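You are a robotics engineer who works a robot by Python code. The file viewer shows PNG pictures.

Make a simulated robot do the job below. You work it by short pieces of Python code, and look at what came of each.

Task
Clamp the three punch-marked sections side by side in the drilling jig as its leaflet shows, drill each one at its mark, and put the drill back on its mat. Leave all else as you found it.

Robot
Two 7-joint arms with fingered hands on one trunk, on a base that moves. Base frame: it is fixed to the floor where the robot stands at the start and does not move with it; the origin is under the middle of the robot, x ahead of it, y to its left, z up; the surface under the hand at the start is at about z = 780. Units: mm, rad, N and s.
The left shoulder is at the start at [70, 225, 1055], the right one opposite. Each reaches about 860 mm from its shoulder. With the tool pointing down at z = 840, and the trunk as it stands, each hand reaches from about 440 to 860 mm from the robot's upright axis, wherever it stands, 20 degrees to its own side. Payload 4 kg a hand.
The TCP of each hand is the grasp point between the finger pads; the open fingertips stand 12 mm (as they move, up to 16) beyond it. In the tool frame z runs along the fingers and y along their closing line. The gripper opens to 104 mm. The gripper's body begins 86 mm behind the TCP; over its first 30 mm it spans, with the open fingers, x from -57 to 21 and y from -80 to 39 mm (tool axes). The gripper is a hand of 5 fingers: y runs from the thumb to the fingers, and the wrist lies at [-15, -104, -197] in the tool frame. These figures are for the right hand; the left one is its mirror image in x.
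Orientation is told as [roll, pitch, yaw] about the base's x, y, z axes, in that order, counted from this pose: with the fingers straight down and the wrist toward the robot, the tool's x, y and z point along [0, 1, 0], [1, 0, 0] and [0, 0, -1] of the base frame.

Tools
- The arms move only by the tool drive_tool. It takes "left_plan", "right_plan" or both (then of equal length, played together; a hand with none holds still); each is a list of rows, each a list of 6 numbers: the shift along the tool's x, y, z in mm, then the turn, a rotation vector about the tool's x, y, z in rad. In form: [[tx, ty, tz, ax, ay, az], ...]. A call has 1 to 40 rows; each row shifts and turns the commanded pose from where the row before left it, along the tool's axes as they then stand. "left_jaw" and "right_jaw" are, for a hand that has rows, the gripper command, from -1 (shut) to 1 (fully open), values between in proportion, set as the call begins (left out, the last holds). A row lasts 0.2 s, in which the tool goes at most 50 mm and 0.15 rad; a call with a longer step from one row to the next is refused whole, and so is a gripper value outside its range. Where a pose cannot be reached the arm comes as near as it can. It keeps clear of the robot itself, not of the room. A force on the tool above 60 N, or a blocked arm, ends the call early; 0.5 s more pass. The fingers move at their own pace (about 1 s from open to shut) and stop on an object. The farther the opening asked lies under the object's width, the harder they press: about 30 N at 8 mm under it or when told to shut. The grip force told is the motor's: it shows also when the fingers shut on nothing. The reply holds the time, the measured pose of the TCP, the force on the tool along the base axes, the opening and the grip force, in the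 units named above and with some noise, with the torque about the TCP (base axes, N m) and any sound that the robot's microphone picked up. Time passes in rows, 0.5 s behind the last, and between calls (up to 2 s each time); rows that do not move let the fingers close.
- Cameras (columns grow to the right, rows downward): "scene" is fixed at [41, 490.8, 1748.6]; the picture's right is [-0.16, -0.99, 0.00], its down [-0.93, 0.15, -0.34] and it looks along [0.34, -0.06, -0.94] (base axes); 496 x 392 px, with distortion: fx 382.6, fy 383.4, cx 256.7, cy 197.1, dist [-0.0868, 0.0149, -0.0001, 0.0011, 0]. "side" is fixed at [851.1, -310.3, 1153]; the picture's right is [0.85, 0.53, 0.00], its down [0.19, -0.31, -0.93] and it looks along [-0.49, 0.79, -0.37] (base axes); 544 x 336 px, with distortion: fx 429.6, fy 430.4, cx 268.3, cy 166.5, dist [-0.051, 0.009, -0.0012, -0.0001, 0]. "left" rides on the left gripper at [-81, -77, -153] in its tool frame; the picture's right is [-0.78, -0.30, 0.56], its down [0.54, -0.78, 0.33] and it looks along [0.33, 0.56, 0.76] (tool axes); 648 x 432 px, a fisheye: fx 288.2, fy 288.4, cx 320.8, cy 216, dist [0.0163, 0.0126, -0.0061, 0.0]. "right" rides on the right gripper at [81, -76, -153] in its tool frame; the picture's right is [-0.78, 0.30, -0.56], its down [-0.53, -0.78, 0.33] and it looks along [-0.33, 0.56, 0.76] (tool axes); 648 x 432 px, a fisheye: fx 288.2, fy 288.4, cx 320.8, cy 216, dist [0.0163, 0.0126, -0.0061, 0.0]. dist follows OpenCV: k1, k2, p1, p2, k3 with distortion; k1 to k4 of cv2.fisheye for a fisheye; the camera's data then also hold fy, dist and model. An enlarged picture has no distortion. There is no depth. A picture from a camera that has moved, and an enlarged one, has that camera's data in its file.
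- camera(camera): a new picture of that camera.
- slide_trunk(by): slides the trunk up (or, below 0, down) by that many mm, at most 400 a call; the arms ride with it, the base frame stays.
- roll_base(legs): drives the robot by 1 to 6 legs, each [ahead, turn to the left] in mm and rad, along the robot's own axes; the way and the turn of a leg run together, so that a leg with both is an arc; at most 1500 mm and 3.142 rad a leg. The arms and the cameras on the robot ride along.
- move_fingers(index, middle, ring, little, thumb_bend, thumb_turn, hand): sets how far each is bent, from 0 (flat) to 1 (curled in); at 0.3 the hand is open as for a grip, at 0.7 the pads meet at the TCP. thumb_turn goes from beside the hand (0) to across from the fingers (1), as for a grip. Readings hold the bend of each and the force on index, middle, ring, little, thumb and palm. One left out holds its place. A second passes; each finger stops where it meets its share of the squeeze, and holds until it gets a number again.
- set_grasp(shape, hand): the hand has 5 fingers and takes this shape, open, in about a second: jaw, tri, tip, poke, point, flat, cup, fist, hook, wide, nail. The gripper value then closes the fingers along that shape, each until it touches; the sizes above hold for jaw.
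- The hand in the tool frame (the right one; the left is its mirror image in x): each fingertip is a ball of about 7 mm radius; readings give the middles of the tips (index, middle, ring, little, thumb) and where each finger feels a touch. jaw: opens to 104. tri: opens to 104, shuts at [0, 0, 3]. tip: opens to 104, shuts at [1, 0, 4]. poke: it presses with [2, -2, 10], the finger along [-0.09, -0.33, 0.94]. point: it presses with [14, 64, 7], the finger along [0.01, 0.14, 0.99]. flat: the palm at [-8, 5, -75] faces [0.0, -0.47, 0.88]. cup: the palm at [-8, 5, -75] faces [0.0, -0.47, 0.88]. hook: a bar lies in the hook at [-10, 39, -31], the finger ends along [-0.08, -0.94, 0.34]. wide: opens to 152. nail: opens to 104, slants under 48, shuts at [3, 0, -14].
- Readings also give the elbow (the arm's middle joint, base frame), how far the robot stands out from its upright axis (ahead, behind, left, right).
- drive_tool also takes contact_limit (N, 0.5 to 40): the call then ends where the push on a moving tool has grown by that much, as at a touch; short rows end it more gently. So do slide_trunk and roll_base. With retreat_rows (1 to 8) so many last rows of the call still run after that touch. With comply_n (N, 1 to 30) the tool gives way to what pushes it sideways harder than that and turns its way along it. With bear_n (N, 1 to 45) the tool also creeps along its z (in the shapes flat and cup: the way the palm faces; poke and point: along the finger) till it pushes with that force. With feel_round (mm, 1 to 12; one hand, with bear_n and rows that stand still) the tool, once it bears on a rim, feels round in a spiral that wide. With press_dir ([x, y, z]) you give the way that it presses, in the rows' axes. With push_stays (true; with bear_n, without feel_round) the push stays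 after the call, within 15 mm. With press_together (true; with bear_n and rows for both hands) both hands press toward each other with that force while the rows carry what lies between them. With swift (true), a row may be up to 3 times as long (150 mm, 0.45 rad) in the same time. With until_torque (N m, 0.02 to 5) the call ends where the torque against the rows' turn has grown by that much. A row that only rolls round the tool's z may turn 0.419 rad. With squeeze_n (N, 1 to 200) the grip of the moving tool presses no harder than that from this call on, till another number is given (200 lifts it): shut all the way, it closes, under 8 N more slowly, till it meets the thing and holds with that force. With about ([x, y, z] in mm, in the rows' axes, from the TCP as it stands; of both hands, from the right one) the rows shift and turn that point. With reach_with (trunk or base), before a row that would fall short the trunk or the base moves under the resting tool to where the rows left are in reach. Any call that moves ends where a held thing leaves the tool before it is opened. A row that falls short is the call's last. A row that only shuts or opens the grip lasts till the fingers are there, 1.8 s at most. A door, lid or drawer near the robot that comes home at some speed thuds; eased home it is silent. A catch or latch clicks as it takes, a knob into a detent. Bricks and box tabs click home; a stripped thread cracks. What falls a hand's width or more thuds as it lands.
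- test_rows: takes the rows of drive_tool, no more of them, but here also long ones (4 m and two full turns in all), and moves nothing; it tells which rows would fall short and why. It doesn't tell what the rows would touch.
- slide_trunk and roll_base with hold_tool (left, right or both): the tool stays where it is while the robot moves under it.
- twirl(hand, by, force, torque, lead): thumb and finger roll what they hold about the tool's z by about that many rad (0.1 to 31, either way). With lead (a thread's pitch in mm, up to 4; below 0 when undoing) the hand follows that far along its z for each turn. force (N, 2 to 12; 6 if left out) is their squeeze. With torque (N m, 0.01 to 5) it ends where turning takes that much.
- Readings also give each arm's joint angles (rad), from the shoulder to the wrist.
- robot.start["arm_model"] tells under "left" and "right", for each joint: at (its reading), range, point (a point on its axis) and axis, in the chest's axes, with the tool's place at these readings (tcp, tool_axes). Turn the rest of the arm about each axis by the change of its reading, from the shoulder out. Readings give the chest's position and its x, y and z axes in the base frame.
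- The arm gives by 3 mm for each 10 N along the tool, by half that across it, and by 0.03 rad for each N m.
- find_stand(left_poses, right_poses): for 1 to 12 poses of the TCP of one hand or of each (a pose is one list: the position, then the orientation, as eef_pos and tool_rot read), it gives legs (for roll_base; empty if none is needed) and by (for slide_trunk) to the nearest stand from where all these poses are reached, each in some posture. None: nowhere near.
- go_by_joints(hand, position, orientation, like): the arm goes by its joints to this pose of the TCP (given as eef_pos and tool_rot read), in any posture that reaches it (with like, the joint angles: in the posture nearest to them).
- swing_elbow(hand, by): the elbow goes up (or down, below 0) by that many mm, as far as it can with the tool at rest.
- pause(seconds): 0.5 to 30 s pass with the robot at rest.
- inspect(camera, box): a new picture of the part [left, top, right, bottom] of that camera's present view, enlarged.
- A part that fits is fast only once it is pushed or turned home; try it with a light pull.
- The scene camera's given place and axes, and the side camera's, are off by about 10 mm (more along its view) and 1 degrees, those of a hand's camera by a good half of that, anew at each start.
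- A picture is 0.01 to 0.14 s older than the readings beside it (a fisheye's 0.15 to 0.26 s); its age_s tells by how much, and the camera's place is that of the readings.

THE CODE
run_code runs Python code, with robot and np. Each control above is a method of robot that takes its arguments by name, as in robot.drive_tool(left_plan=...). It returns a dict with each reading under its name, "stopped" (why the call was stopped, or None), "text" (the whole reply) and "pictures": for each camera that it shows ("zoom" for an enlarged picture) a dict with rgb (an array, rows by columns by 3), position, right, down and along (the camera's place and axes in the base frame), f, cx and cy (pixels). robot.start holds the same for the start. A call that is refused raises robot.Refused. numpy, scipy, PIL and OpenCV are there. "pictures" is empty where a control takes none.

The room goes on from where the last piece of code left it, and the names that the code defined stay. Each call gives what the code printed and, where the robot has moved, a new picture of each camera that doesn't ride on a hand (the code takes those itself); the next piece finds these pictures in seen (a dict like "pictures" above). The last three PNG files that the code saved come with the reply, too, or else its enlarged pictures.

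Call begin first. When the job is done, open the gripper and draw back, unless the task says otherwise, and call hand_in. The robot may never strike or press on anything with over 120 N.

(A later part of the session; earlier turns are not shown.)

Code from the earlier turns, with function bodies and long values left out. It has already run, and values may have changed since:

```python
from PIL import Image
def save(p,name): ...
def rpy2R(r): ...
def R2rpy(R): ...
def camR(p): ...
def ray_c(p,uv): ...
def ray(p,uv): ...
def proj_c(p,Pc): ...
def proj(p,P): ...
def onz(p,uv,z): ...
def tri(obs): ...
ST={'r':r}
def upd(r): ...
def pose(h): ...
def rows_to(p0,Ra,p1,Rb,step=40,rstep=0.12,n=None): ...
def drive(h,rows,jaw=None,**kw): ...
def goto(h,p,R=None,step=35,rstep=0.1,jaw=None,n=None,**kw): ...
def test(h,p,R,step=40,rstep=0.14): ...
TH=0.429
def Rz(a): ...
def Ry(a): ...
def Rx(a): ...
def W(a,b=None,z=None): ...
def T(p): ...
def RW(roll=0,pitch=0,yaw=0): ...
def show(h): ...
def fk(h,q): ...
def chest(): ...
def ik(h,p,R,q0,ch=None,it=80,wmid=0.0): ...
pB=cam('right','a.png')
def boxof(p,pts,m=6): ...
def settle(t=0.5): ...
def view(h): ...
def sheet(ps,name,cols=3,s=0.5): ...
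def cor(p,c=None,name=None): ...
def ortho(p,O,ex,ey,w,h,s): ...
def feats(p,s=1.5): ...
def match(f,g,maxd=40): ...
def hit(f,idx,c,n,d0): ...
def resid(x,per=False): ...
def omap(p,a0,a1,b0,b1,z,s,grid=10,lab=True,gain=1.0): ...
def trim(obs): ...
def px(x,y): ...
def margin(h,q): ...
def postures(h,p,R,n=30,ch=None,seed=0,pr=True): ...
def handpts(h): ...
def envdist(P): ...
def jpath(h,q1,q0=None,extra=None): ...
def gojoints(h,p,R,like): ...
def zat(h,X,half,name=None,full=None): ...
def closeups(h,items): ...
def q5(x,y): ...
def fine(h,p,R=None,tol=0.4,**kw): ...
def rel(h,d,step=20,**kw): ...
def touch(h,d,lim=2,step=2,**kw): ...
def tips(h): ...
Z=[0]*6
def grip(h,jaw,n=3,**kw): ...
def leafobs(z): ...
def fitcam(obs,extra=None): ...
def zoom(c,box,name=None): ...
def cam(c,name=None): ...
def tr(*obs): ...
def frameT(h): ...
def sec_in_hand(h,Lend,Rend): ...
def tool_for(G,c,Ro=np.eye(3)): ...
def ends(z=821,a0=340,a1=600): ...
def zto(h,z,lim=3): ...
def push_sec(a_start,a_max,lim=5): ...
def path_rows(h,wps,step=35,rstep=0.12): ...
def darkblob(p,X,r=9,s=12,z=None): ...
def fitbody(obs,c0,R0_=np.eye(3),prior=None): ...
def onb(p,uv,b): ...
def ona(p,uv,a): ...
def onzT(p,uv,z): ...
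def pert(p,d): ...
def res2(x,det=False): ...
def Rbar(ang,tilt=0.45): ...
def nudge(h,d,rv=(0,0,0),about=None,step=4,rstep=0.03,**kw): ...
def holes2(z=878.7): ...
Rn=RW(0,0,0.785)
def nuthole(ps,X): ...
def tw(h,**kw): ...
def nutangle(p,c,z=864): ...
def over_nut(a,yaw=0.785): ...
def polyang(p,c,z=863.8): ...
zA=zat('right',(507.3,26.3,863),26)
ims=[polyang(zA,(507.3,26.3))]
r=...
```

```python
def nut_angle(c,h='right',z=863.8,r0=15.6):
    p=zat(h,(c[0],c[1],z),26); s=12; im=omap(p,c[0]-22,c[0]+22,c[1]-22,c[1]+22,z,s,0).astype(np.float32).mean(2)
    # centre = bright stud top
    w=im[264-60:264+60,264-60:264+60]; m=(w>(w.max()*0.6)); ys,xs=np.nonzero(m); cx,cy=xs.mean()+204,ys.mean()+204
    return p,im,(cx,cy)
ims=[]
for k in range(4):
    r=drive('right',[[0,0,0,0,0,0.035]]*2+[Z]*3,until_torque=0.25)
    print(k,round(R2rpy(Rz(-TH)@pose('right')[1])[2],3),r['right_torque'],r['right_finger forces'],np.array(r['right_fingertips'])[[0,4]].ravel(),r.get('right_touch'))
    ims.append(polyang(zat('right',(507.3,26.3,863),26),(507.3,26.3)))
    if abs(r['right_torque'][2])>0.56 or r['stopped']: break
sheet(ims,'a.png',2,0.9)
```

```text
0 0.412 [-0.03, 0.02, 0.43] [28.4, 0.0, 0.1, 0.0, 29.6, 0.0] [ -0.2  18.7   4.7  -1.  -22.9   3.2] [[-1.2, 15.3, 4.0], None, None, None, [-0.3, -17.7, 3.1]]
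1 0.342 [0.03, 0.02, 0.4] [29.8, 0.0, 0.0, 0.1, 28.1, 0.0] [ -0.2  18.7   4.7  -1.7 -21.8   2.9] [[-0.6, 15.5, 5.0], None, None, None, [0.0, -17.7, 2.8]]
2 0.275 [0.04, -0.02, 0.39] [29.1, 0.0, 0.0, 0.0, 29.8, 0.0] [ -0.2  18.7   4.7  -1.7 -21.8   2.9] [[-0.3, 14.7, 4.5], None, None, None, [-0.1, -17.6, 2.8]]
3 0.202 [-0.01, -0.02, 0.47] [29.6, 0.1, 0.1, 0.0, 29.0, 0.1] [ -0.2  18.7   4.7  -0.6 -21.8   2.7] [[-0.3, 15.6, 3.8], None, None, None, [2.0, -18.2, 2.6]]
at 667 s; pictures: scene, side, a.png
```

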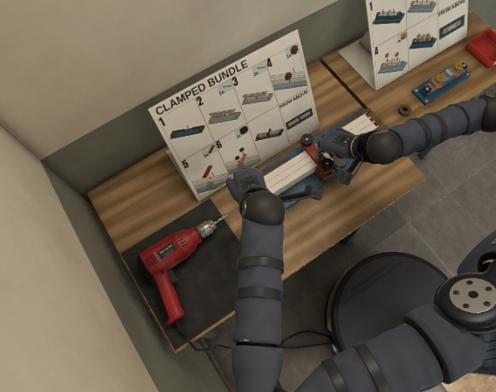

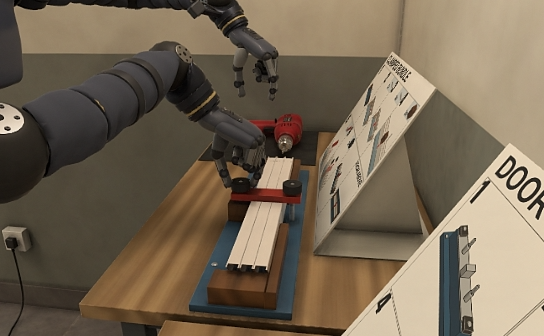

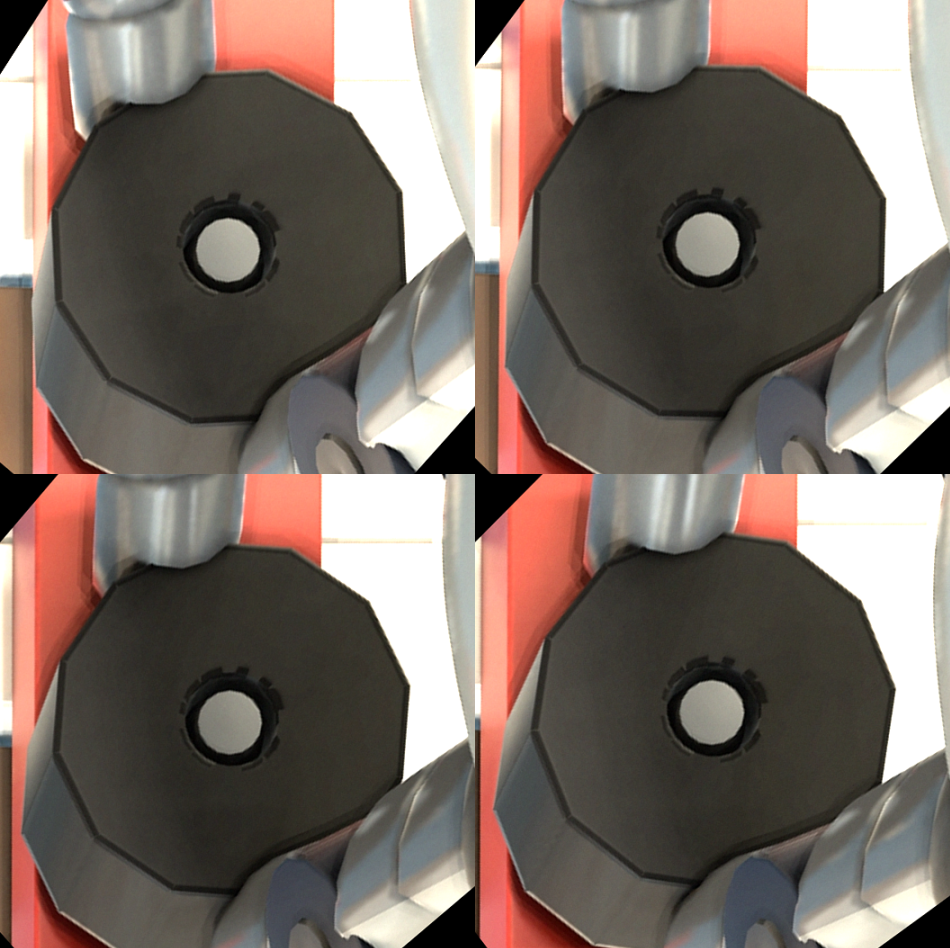

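```python
def tighten(target=0.55,maxturn=0.9):
    r=grip('right',-1,6,squeeze_n=28); t=0; hist=[]
    while t<maxturn:
        r=drive('right',[[0,0,0,0,0,0.04]]*2+[Z]*2,until_torque=0.3); t+=0.08
        hist.append(r['right_torque'][2])
        if np.mean(hist[-2:])>target or r['stopped']: break
    print('turn',round(t,2),hist,r['right_finger forces'],np.array(r['right_fingertips'])[[0,4]].ravel())
    return t,np.mean(hist[-2:])
drive('right',[[0,0,0,0,0,-0.04]]*2); grip('right',0.0,4)
drive('right',[[0,0,0,0,0,-0.1]]*7); show('right')
ims=[polyang(zat('right',(507.3,26.3,863),26),(507.3,26.3))]
t,tq=tighten(0.55,0.9)
ims.append(polyang(zat('right',(507.3,26.3,863),26),(507.3,26.3)))
drive('right',[[0,0,0,0,0,-0.04]]*2); grip('right',0.0,4)
sheet(ims,'a.png',2,0.9)
```

```text
right T [509.03  26.46 862.3 ] rpyT [-0.001, 0.01, 0.969] F [-0.2   0.53  1.3 ] Tq [-0.03  0.    0.04] gap 51.7 ff [0.0, 0.0, 0.0, 0.0, 0.0, 0.1] q [1.105, 0.213, -1.433, 1.58, 0.892, -1.004, 0.382] elb [ 360.57 -358.46 1057.9 ]
turn 0.96 [0.08, 0.19, 0.22, 0.4, 0.29, 0.14, 0.11, 0.14, 0.17, 0.24, -0.11, -0.09] [30.6, 0.0, 0.0, 0.1, 0.1, 0.0] [ 2.   6.1  2.9 -3.6  5.4 -5.5]
at 690 s; pictures: scene, side, a.png
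```

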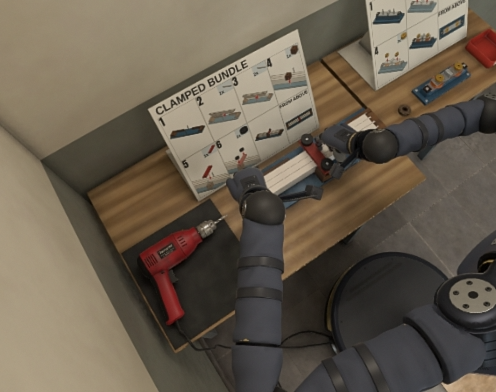

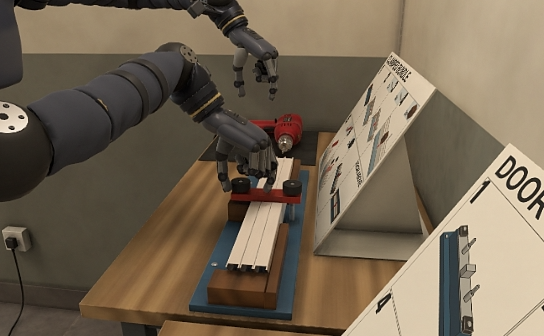

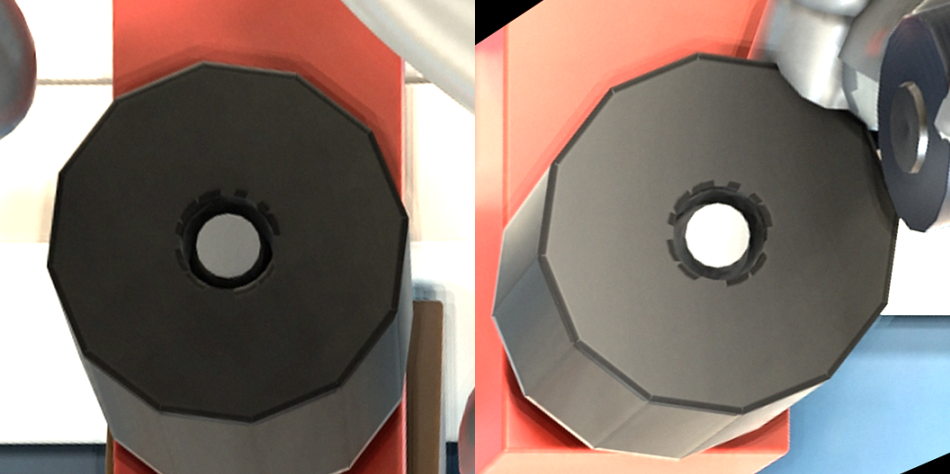

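```python
rel('right',(0,0,40),8); upd(robot.set_grasp(shape='tri',hand='right')); grip('right',0.05,4)
def down_on(a,yaw):
    R=RW(0,0,yaw)
    goto('right',W(a,26.3,897),R,step=12)
    goto('right',W(a,26.3,860.5),R,step=4,contact_limit=3); settle(); print(tips('right')[[0,1,4]].ravel())
down_on(507.3,1.1)
def tighten(target=0.55,maxturn=0.9):
    r=grip('right',-1,6,squeeze_n=30); t=0; hist=[]; print(r['right_finger forces'],np.array(r['right_fingertips'])[[0,1,4]].ravel(),T(r['right_force']))
    while t<maxturn:
        r=drive('right',[[0,0,0,0,0,0.04]]*2+[Z]*2,until_torque=0.3); t+=0.08
        hist.append(r['right_torque'][2])
        if np.mean(hist[-2:])>target or r['stopped'] or abs(r['right_fingertips'][4][0])>7: break
    print('turn',round(t,2),hist,r['right_finger forces'],np.array(r['right_fingertips'])[[0,1,4]].ravel())
    return t,np.mean(hist[-2:])
ims=[polyang(zat('right',(507.3,26.3,863),26),(507.3,26.3))]
t,tq=tighten(0.58,0.9)
ims.append(polyang(zat('right',(507.3,26.3,863),26),(507.3,26.3)))
drive('right',[[0,0,0,0,0,-0.04]]*2); grip('right',0.05,4)
sheet(ims,'a.png',2,0.9)
```

```text
err 2.0 0.008
[514.7   61.26 855.84 530.37  53.04 855.58 490.82  -4.23 857.55]
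[16.1, 13.8, 0.0, 0.1, 27.8, 0.0] [  8.9  20.4   4.3 -10.1  18.8   4.4   1.  -19.3   2.3] [1.47 1.53 0.4 ]
STOPPED: stopped in row 4 (right hand): the held thing left the tool; the commanded pose is now the measured one
turn 0.48 [-0.03, 0.08, 0.28, 0.39, 0.51, 0.09] [0.1, 9.9, 0.0, 0.0, 0.0, 0.0] [ 12.4  13.2   3.7 -13.8   7.9   2.1  14.6   8.7  -8.1]
at 714 s; pictures: scene, side, a.png
```

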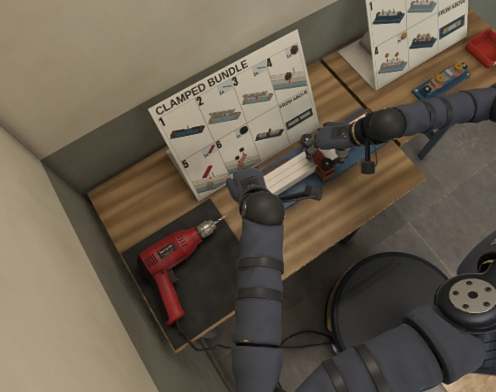

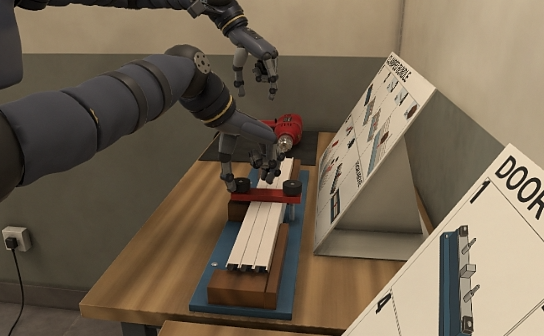

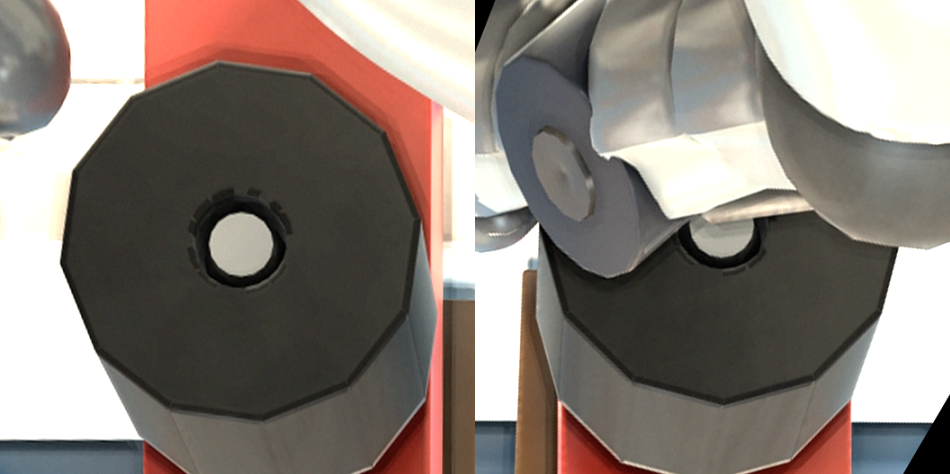

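```python
rel('right',(0,0,40),8)
def down_on(a,yaw,z=858.8):
    R=RW(0,0,yaw)
    goto('right',W(a,26.3,897),R,step=12)
    goto('right',W(a,26.3,z),R,step=4,contact_limit=3); settle(); print(tips('right')[[0,1,4]].ravel())
down_on(596.4,1.2)
ims=[polyang(zat('right',(596.4,26.3,863),26),(596.4,26.3))]
t,tq=tighten(0.45,0.8)
ims.append(polyang(zat('right',(596.4,26.3,863),26),(596.4,26.3)))
drive('right',[[0,0,0,0,0,-0.04]]*2); grip('right',0.05,4)
sheet(ims,'a.png',2,0.9)
```

```text
[599.82  61.25 855.54 616.82  55.87 855.13 583.11  -5.19 856.37]
[16.6, 12.6, 0.0, 0.0, 27.2, 0.0] [  8.2  19.6   3.7 -11.   16.5   3.4   0.4 -21.3   2.8] [-0.5   0.34 -0.3 ]
turn 0.72 [0.09, 0.14, 0.17, 0.2, 0.26, 0.22, 0.33, 0.43, 0.55] [21.8, 14.9, 0.1, 0.0, 32.0, 0.1] [  9.1  17.4   4.6  -9.2  19.6   3.9  -3.5 -20.4   3. ]
at 734 s; pictures: scene, side, a.png
```

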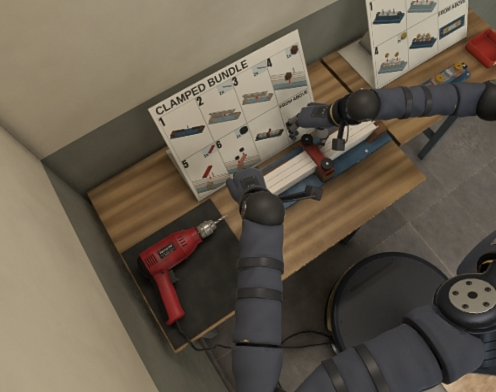

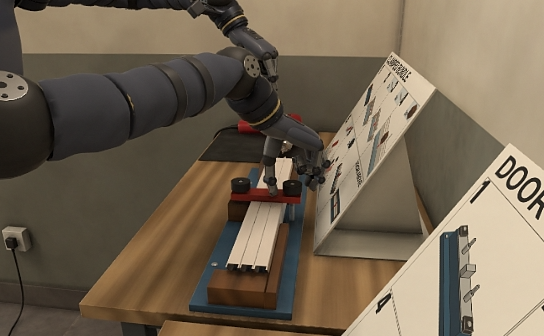

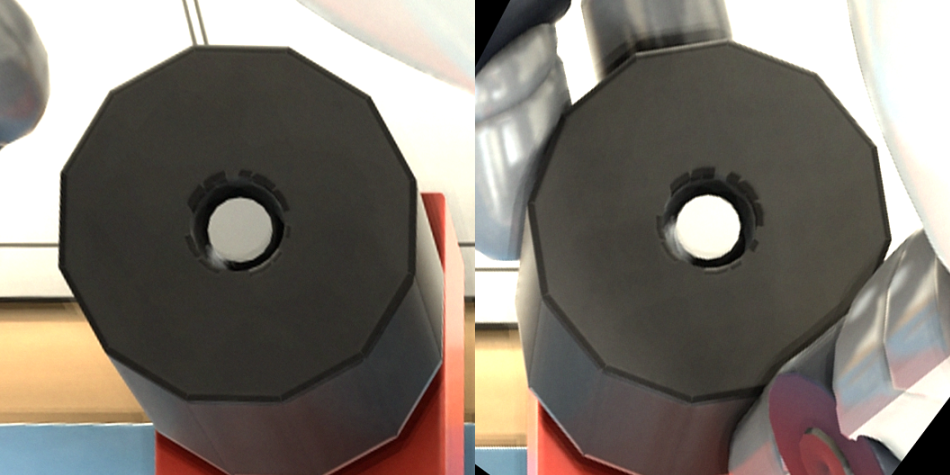

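```python
rel('right',(0,0,40),8)
down_on(507.3,1.2)
ims=[polyang(zat('right',(507.3,26.3,863),26),(507.3,26.3))]
t,tq=tighten(0.47,0.7)
ims.append(polyang(zat('right',(507.3,26.3,863),26),(507.3,26.3)))
drive('right',[[0,0,0,0,0,-0.04]]*2); grip('right',0.05,4)
rel('right',(0,0,50),8); goto('right',W(500,-130,950),RW(0,0,0.6),step=25); settle()
sheet(ims,'a.png',2,0.9)
zat('side',(552,26,850),70,'c.png')
zl2,zr2=ends(833,515,600)
sheet([omap(zl2,515,600,175,255,833,7,10),omap(zr2,515,600,-205,-125,833,7,10)],'b.png',2,1)
```

```text
err 2.8 0.008
[512.06  61.99 855.02 528.35  55.04 854.7  495.65  -8.22 856.34]
[15.9, 15.6, 0.1, 0.0, 25.7, 0.1] [  9.   19.9   4.5  -7.4  18.7   4.2   0.2 -19.4   2.2] [ 0.81  1.28 -1.7 ]
turn 0.72 [0.15, 0.27, 0.34, 0.34, 0.49, 0.14, -0.34, -0.04, -0.09] [16.8, 0.1, 0.1, 0.1, 45.9, 0.0] [ 9.1 10.   5.  -9.4  6.1  3.4 -1.8  3.6 -2.1]
  err 2.5 0.007
at 762 s; pictures: scene, side, a.png, c.png, b.png
```

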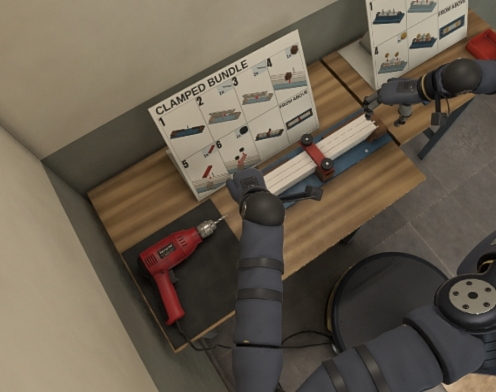

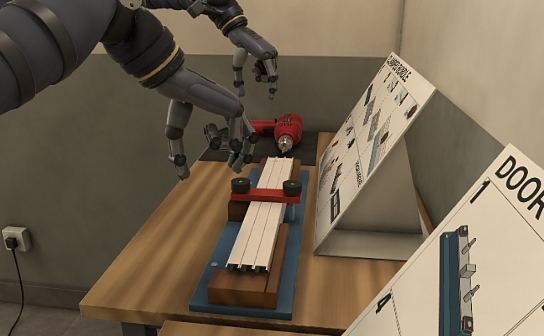

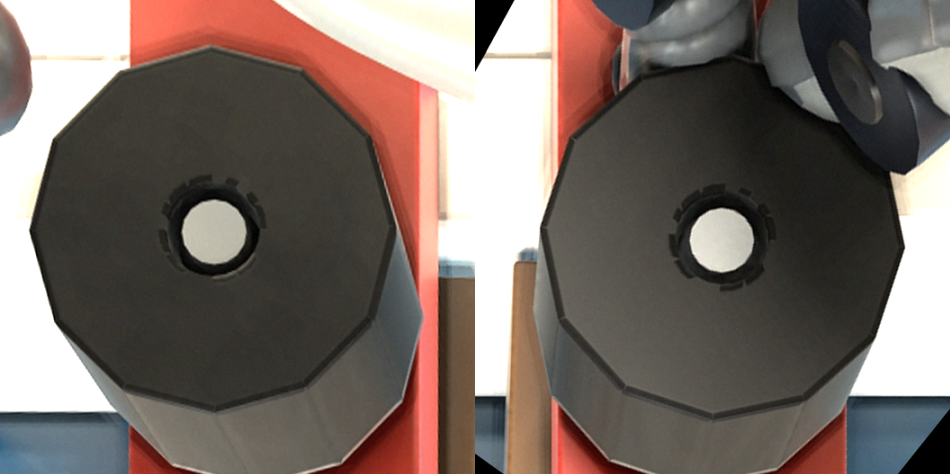

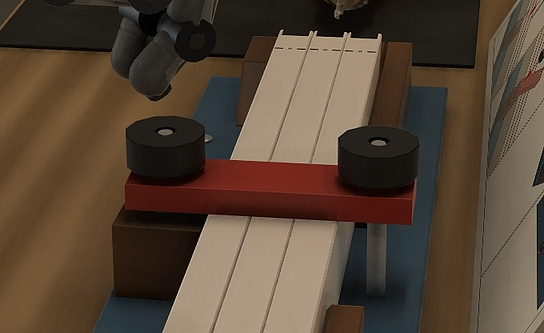

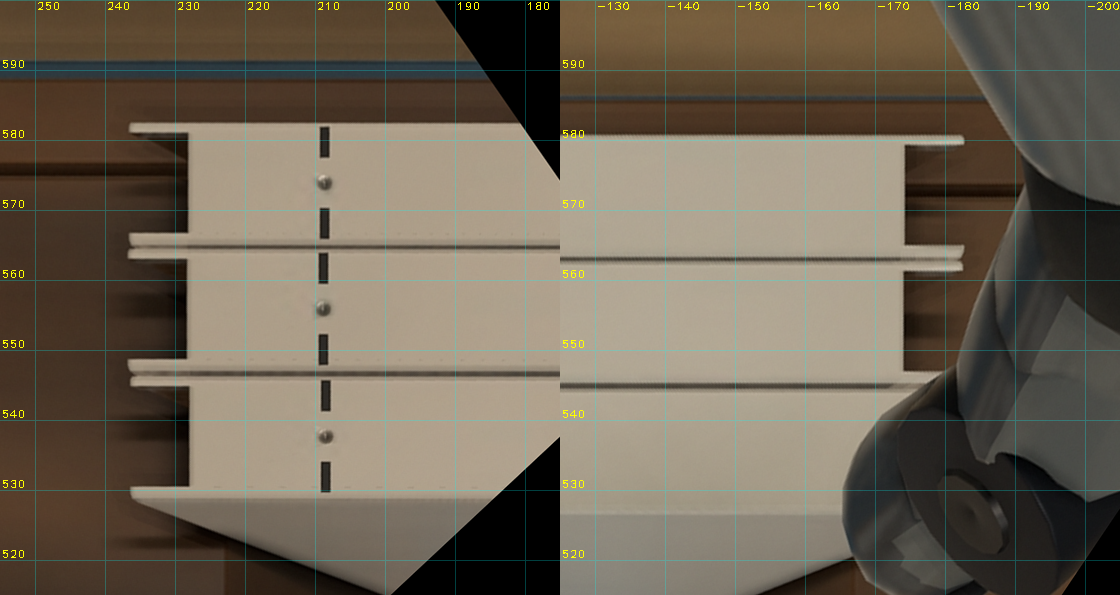

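```python
upd(robot.set_grasp(shape='fist',hand='left'))
goto('left',W(480,280,1000),RW(0,0,0),step=25); settle()
zsc=zoom('scene',[115,195,255,340]); zsd=zoom('side',[215,100,325,170])
goto('left',W(560,520,1000),RW(0,0,0.3),step=25); settle(); show('left')
fA=cam('left'); dA=zat('left',(500,470,812),150,None,fA)
goto('left',W(520,500,960),RW(0,0,-0.3),step=25); settle(); show('left')
fB=cam('left'); dB=zat('left',(490,500,812),130,None,fB)
sheet([fA,fB],'a.png',2,1)
Image.fromarray(omap(zsc,330,640,280,630,814,3,20,gain=1.3)).save('b.png')
sheet([omap(dA,350,630,280,630,814,2,20,gain=1.3),omap(dB,350,630,280,630,814,2,20,gain=1.3)],'c.png',2,1)
print(T(cor(dA)['position']),T(cor(dB)['position']),T(cor(zsc)['position']))
```

```text
err 2.5 0.007
  err 3.1 0.007
left T [ 558.37  517.76 1001.7 ] rpyT [0.002, 0.002, 0.293] F [0.22 0.23 0.4 ] Tq [0.03 0.02 0.01] gap 0.1 ff [0.0, 0.0, 0.0, 0.0, 0.0, 0.0] q [0.88, 1.459, -0.803, 1.433, 1.293, -1.023, 0.323] elb [ 147.49  475.1  1181.5 ]
  err 2.3 0.008
left T [521.35 501.26 958.9 ] rpyT [0.0, -0.002, -0.293] F [-0.72  0.11 -0.3 ] Tq [-0.01  0.02  0.02] gap 0.1 ff [0.0, 0.0, 0.1, 0.1, 0.1, 0.0] q [0.726, 1.545, -0.845, 1.368, 1.913, -0.88, -0.581] elb [ 121.52  480.83 1195.9 ]
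[ 516.22  427.01 1149.45] [ 433.69  449.07 1106.99] [ 237.79  427.88 1769.73]
at 771 s; pictures: scene, side, a.png, b.png, c.png
```

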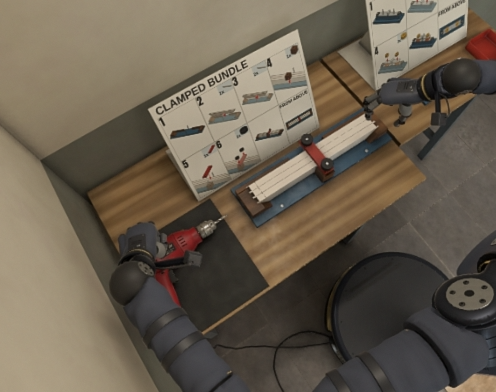

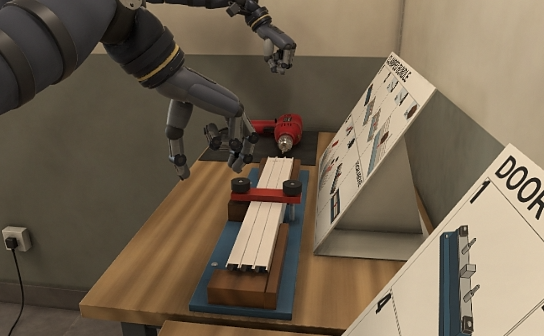

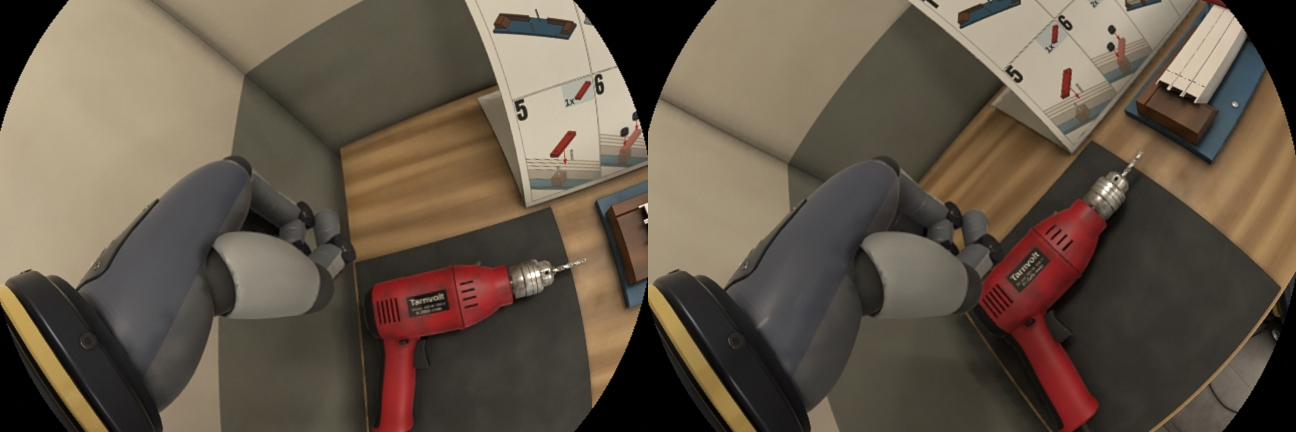

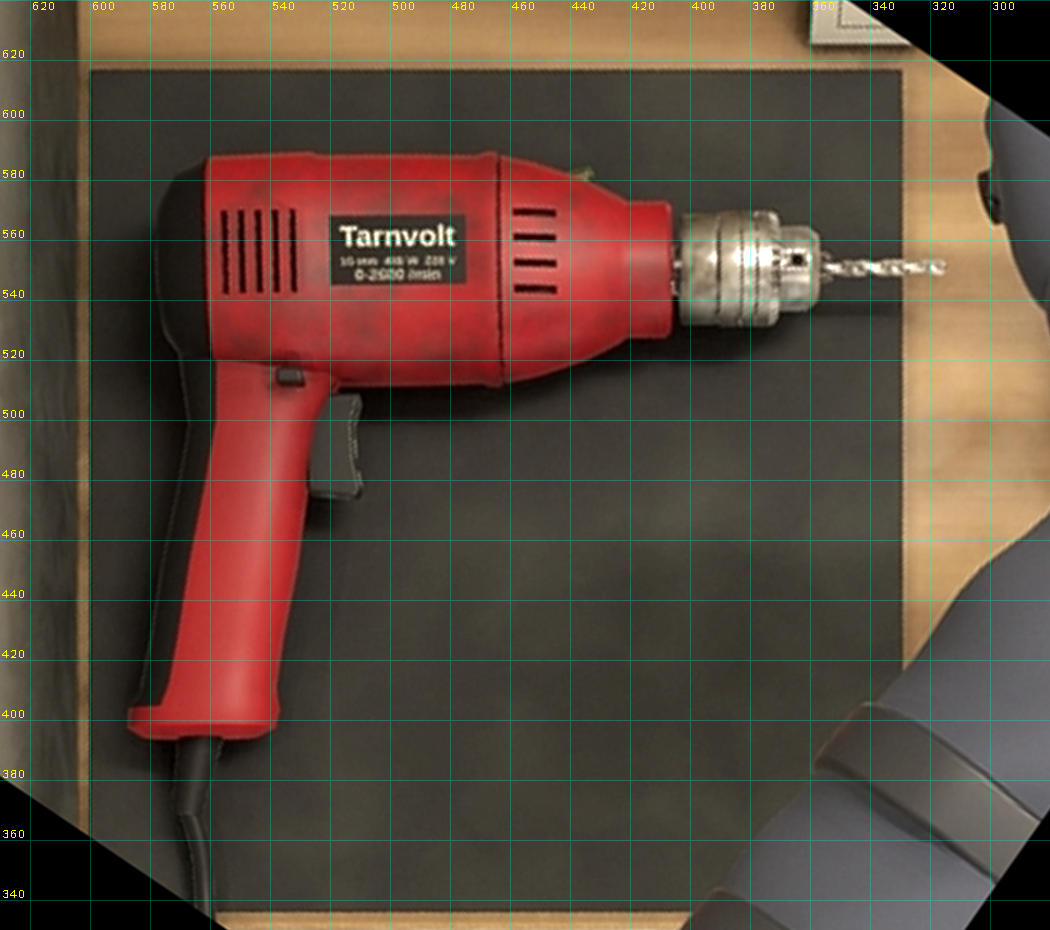

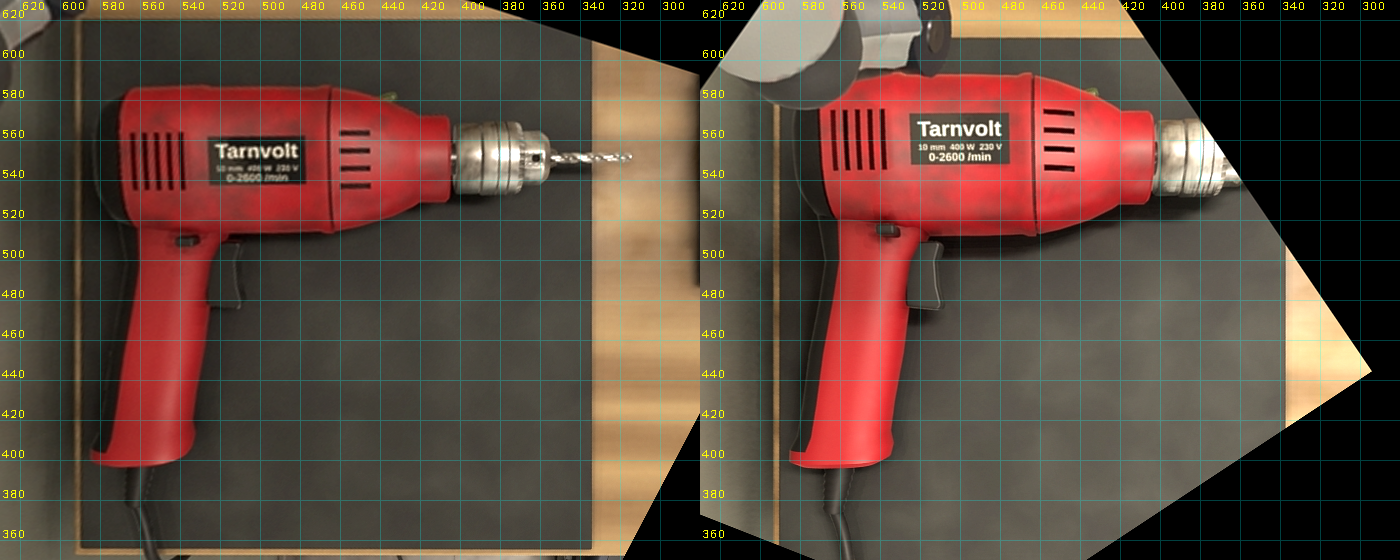

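```python
goto('left',W(480,380,1020),RW(0,0,-0.2),step=20); goto('left',W(410,200,1080),RW(0,0,-0.3),step=25); show('left')
goto('right',W(480,-150,1050),RW(0,0,0.3),step=25); upd(robot.set_grasp(shape='jaw',hand='right')); show('right')
print('right leg foot',T(onz(cor(pB),(168,122),0)),T(onz(cor(pB),(207,117),0)))
print(ST['r']['chest position'],ST['r']['stands out'])
save(zsd,'a.png')
z=zoom('scene',[150,200,420,392],'b.png')
```

```text
left T [ 411.46  200.19 1080.8 ] rpyT [0.007, 0.001, -0.292] F [-0.06  0.36  0.5 ] Tq [-0.04 -0.01 -0.02] gap 0.1 ff [0.0, 0.1, 0.0, 0.1, 0.0, 0.0] q [0.916, 1.531, -0.581, 2.442, 1.41, -1.293, 0.682] elb [ 128.8   481.12 1199.9 ]
  err 2.5 0.007
right T [ 478.87 -151.74 1050.6 ] rpyT [0.007, 0.002, 0.304] F [-0.13 -0.05  0.5 ] Tq [ 0.04 -0.02 -0.02] gap 95.7 ff [0.1, 0.1, 0.0, 0.0, 0.0, 0.0] q [1.192, 0.565, -0.988, 2.168, 0.915, -1.716, 0.962] elb [ 334.06 -471.7  1107.3 ]
right leg foot [ 393.27 -175.31    0.  ] [ 514.13 -283.19    0.  ]
[34.6, -60.1, 1201.1] [554.0, 270.0, 623.0, 463.0]
at 778 s; pictures: scene, side, a.png, b.png
```

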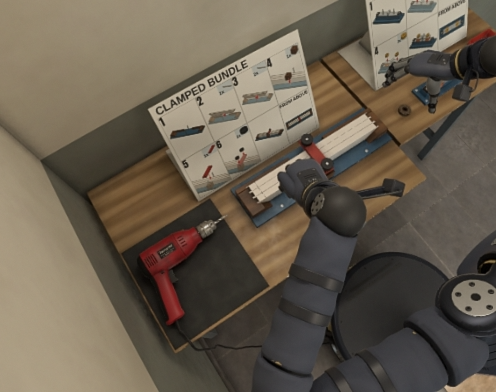

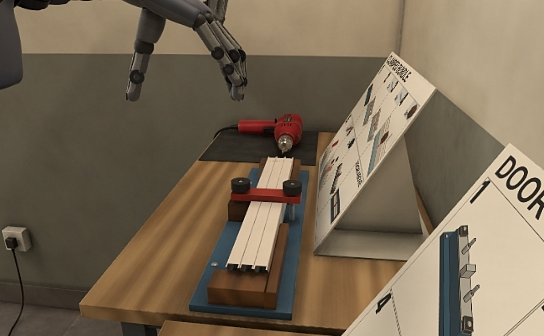

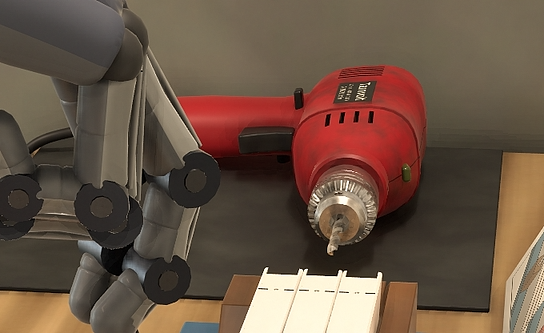

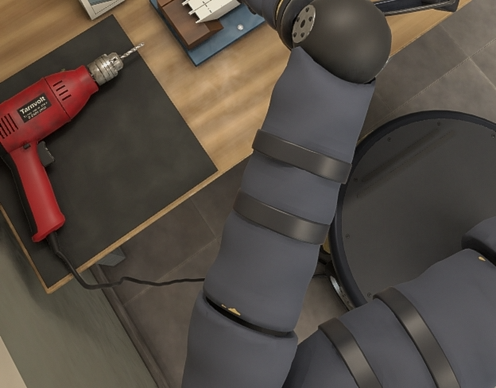

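```python
upd(robot.swing_elbow(hand='left',by=-170)); show('left'); print(ST['r']['stands out'])
r=upd(robot.roll_base(legs=[[0,0.89]])); print(r['robot x, y, heading'],T(r['chest position']),r['stands out']); show('left')
r=upd(robot.roll_base(legs=[[90,0]])); print(r['robot x, y, heading'],T(r['chest position']),r['stands out']); show('left'); show('right')
```

```text
left T [ 410.03  199.96 1080.8 ] rpyT [0.002, -0.001, -0.302] F [0.35 0.28 0.1 ] Tq [-0.    0.02 -0.02] gap 0.1 ff [0.0, 0.0, 0.0, 0.1, 0.1, 0.0] q [0.517, 0.878, 0.129, 2.436, 1.204, -1.967, 0.496] elb [ 213.24  402.25 1029.2 ]
[554.0, 270.0, 562.0, 465.0]
[33.1, -60.3, 1.278] [   6.3   -69.41 1199.6 ] [554.0, 270.0, 562.0, 465.0]
left T [  49.99  414.36 1081.3 ] rpyT [0.002, 0.0, 0.589] F [-0.3  0.8  0. ] Tq [-0.01  0.04 -0.02] gap 0.1 ff [0.0, 0.0, 0.0, 0.0, 0.0, 0.0] q [0.518, 0.88, 0.127, 2.436, 1.208, -1.965, 0.499] elb [-230.57  389.28 1032.2 ]
[60.8, 23.7, 1.281] [  63.42   -2.95 1200.8 ] [553.0, 270.0, 562.0, 465.0]
left T [ 108.76  479.62 1080.7 ] rpyT [0.002, -0.003, 0.591] F [-0.69  0.42  0.5 ] Tq [ 0.01 -0.    0.01] gap 0.1 ff [0.1, 0.1, 0.0, 0.0, 0.0, 0.0] q [0.518, 0.88, 0.127, 2.436, 1.208, -1.965, 0.499] elb [-170.3   459.25 1029.4 ]
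right T [ 426.85  312.46 1051.8 ] rpyT [0.005, 0.0, 1.197] F [-0.82  0.37 -0.2 ] Tq [ 0.01 -0.04  0.03] gap 96.5 ff [0.1, 0.0, 0.0, 0.1, 0.0, 0.0] q [1.201, 0.571, -0.995, 2.168, 0.922, -1.712, 0.967] elb [ 583.17    1.02 1109.  ]
at 788 s; pictures: scene, side
```

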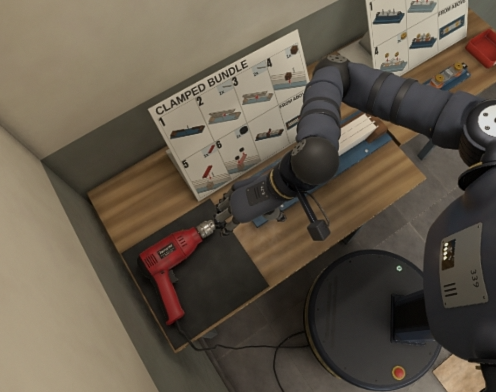

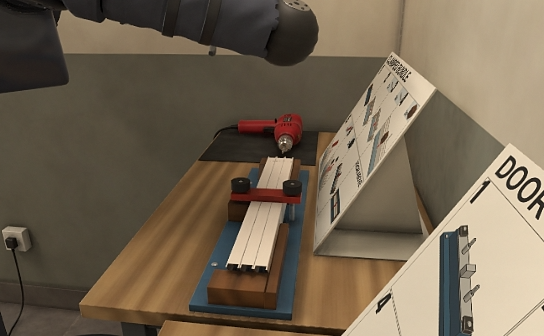

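```python
Rd=RW(0,0,0.2)
rows=path_rows('right',[(W(520,440,960),RW(0,0,0.4)),(W(551,484,900),Rd),(W(551,484,797),Rd)]); t=robot.test_rows(right_plan=rows)['text']; print(t)
if t.startswith('every'):
    goto('right',W(520,440,960),RW(0,0,0.4),step=20,jaw=1,squeeze_n=200); show('right')
    goto('right',W(551,484,890),Rd,step=10,contact_limit=4); r=settle(); show('right'); print(np.array(r['right_fingertips']),r['right_bend'])
    f=cam('right','a.png'); z=zat('right',(545,450,812),120,None,f)
    Image.fromarray(omap(z,440,630,290,600,814,3,20,gain=1.3)).save('b.png'); zat('side',(551,484,850),110,'c.png')
```

```text
every row is in reach
right fingertips at the last pose, as now bent (base frame): [[344.0, 710.0, 794.0], [354.0, 696.0, 792.0], [364.0, 683.0, 796.0], [371.0, 669.0, 815.0], [252.0, 636.0, 794.0]]
  err 2.7 0.003
right T [518.94 441.66 958.2 ] rpyT [0.0, 0.003, 0.399] F [-0.5   0.12 -0.8 ] Tq [-0.03 -0.04 -0.03] gap 96.5 ff [0.0, 0.1, 0.1, 0.0, 0.0, 0.1] q [1.19, 0.213, -1.159, 1.433, 0.487, -1.752, 1.396] elb [ 521.66   99.75 1086.3 ]
  err 4.3 0.004
right T [554.9 484.7 891.7] rpyT [0.0, 0.0, 0.203] F [ 0.05 -0.13  0.  ] Tq [-0.    0.01  0.  ] gap 96.5 ff [0.0, 0.0, 0.1, 0.1, 0.0, 0.0] q [1.166, 0.037, -1.176, 0.986, 0.384, -1.58, 1.473] elb [ 477.49  136.12 1080.3 ]
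[[  6.2  58.8   1.9]
 [-10.9  58.9   3.2]
 [-27.7  60.2   0.2]
 [-43.   57.  -18.7]
 [  0.  -59.2   2. ]] [0.31, 0.3, 0.3, 0.3, 0.33, 0.97]
at 800 s; pictures: scene, side, a.png, b.png, c.png
```

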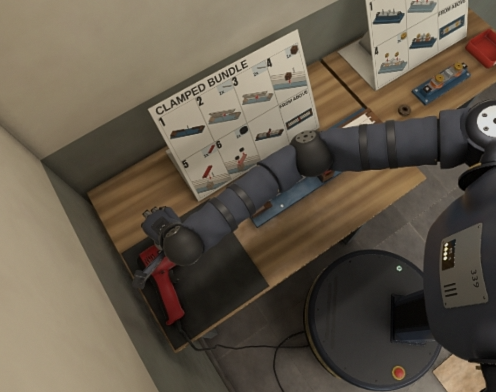

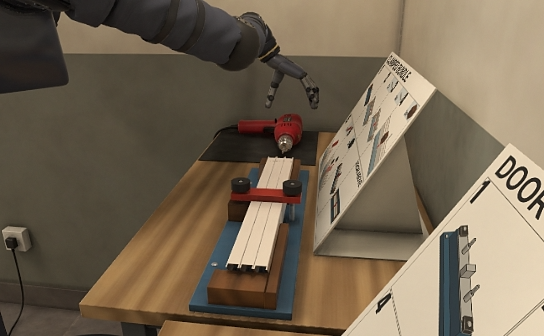

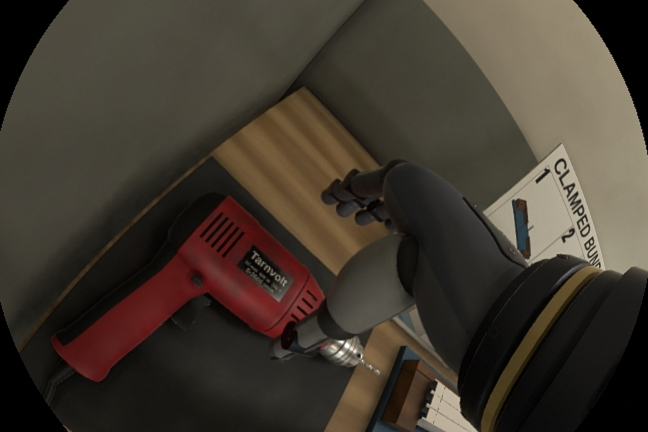

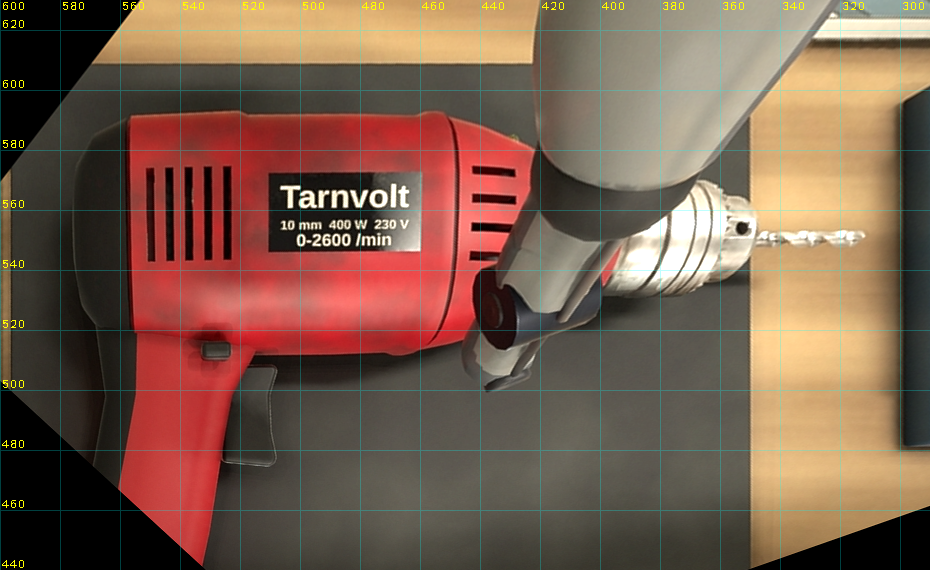

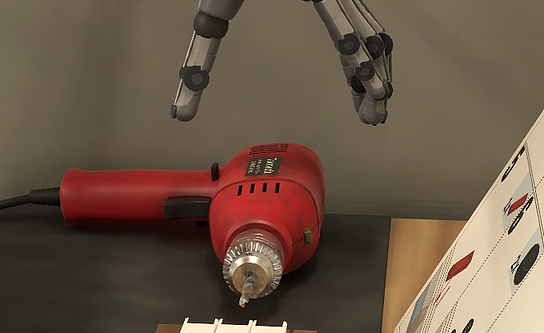

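```python
DRL={'zr':z}
r=goto('right',W(551.5,483,840),Rd,step=5,contact_limit=3); show('right')
if not r['stopped']: r=touch('right',(0,0,-44),3,2)
show('right'); print(tips('right'),r.get('right_touch'))
cam('right','a.png'); zat('side',(551,484,830),90,'c.png');
```

```text
err 3.7 0.006
right T [549.15 481.51 837.5 ] rpyT [-0.001, 0.0, 0.194] F [-0.6  -0.83 -0.4 ] Tq [-0.01  0.03 -0.01] gap 96.5 ff [0.0, 0.0, 0.1, 0.0, 0.0, 0.1] q [1.098, 0.007, -1.215, 0.897, 0.346, -1.478, 1.52] elb [ 462.84  137.76 1060.5 ]
right T [550.28 482.53 794.7 ] rpyT [-0.001, 0.0, 0.194] F [ 0.56 -0.7   1.4 ] Tq [ 0.02 -0.02 -0.01] gap 96.5 ff [0.1, 0.6, 0.0, 0.0, 0.1, 0.0] q [1.075, -0.033, -1.281, 0.773, 0.358, -1.367, 1.557] elb [ 450.13  141.7  1050.1 ]
[[606.78 499.95 792.79]
 [610.18 483.19 791.51]
 [614.69 466.96 794.53]
 [614.5  451.34 813.44]
 [492.19 471.12 792.7 ]] [None, [-8.0, 62.1, 11.2], None, None, None]
at 811 s; pictures: scene, side, a.png, c.png
```

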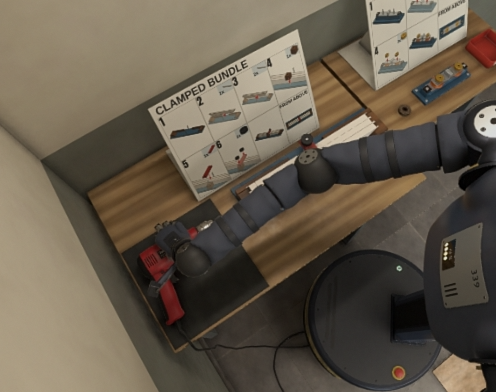

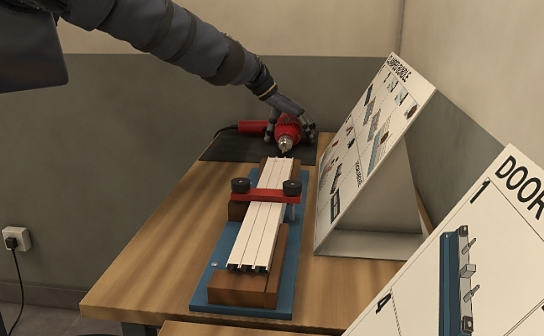

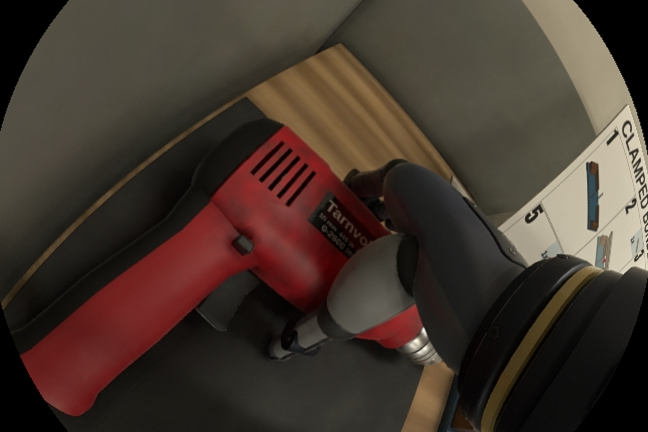

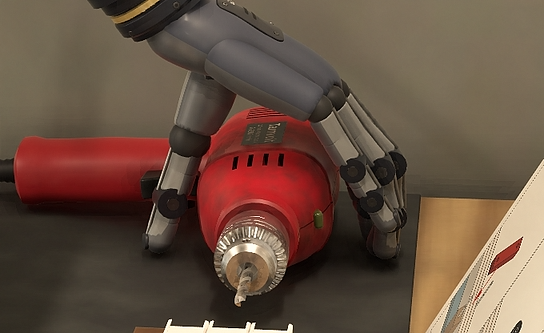

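```python
rel('right',(0,0,1.5),1)
r=grip('right',-1,10,squeeze_n=200); show('right'); print(np.array(r['right_fingertips']),r.get('right_touch'),r['right_bend'],r['right_gripper_force'],r['right_mean force'])
cam('right','a.png'); zat('side',(551,484,830),90,'c.png');
```

```text
right T [547.76 481.59 795.4 ] rpyT [-0.001, 0.0, 0.194] F [-1.45 -1.97  0.6 ] Tq [ 0.03 -0.03 -0.04] gap 51.8 ff [18.7, 14.3, 4.1, 0.0, 33.3, 0.1] q [1.073, -0.03, -1.279, 0.784, 0.356, -1.372, 1.559] elb [ 451.71  140.1  1047.7 ]
[[  6.7  38.3   3.5]
 [-11.5  32.4   2.7]
 [-27.2  32.   -0.4]
 [-42.7  30.6 -12.2]
 [  0.8 -36.    1.6]] [[7.6, 36.8, -3.5], [-10.1, 30.8, 4.1], [-26.2, 31.0, -3.7], None, [0.3, -32.6, -1.1]] [0.47, 0.51, 0.52, 0.53, 0.55, 0.99] 30.3 [-0.17, -0.64, -0.01]
at 817 s; pictures: scene, side, a.png, c.png
```

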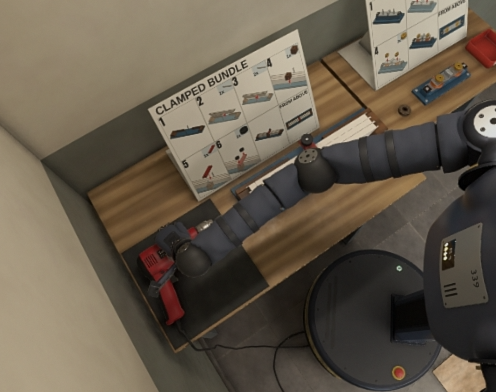

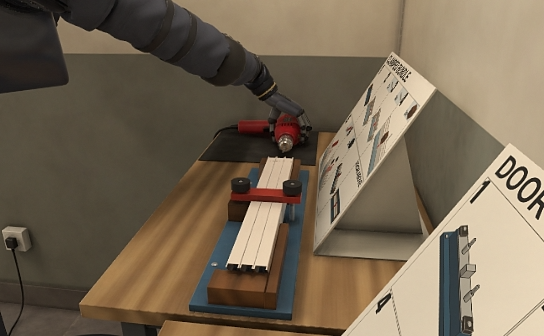

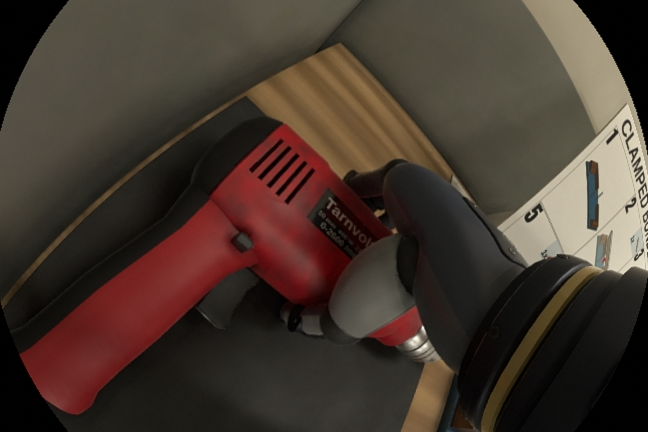

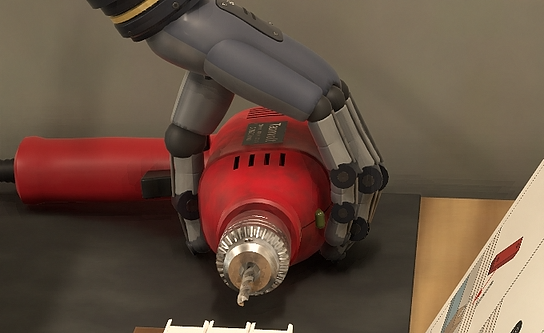

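```python
def rep(h='right'):
    r=ST['r']; show(h); print('   tips',np.array(r[h+'_fingertips']).ravel()); print('   touch',r.get(h+'_touch'),'mean',T(r[h+'_mean force']) if h+'_mean force' in r else '')
r=rel('right',(0,0,18),1.5); r=settle(1); rep()
cam('right','a.png'); zat('side',(551,484,830),90,'c.png');
```

```text
right T [550.27 482.75 814.8 ] rpyT [-0.006, -0.001, 0.197] F [ -1.5    0.57 -13.1 ] Tq [-0.09 -0.15  0.02] gap 50.9 ff [19.3, 7.5, 3.5, 0.0, 32.7, 0.0] q [1.093, -0.009, -1.264, 0.843, 0.363, -1.428, 1.545] elb [ 459.53  137.96 1055.5 ]
   tips [  6.7  38.3   3.5 -11.3  31.7   3.7 -26.8  28.7  -0.2 -42.7  30.6 -12.2   0.4 -35.6   1.9]
   touch [[7.2, 36.7, -4.0], [-10.2, 29.2, 0.7], [-25.6, 28.5, -4.6], None, [-1.0, -36.1, -18.1]] mean [ -1.3    0.29 -12.4 ]
at 822 s; pictures: scene, side, a.png, c.png
```

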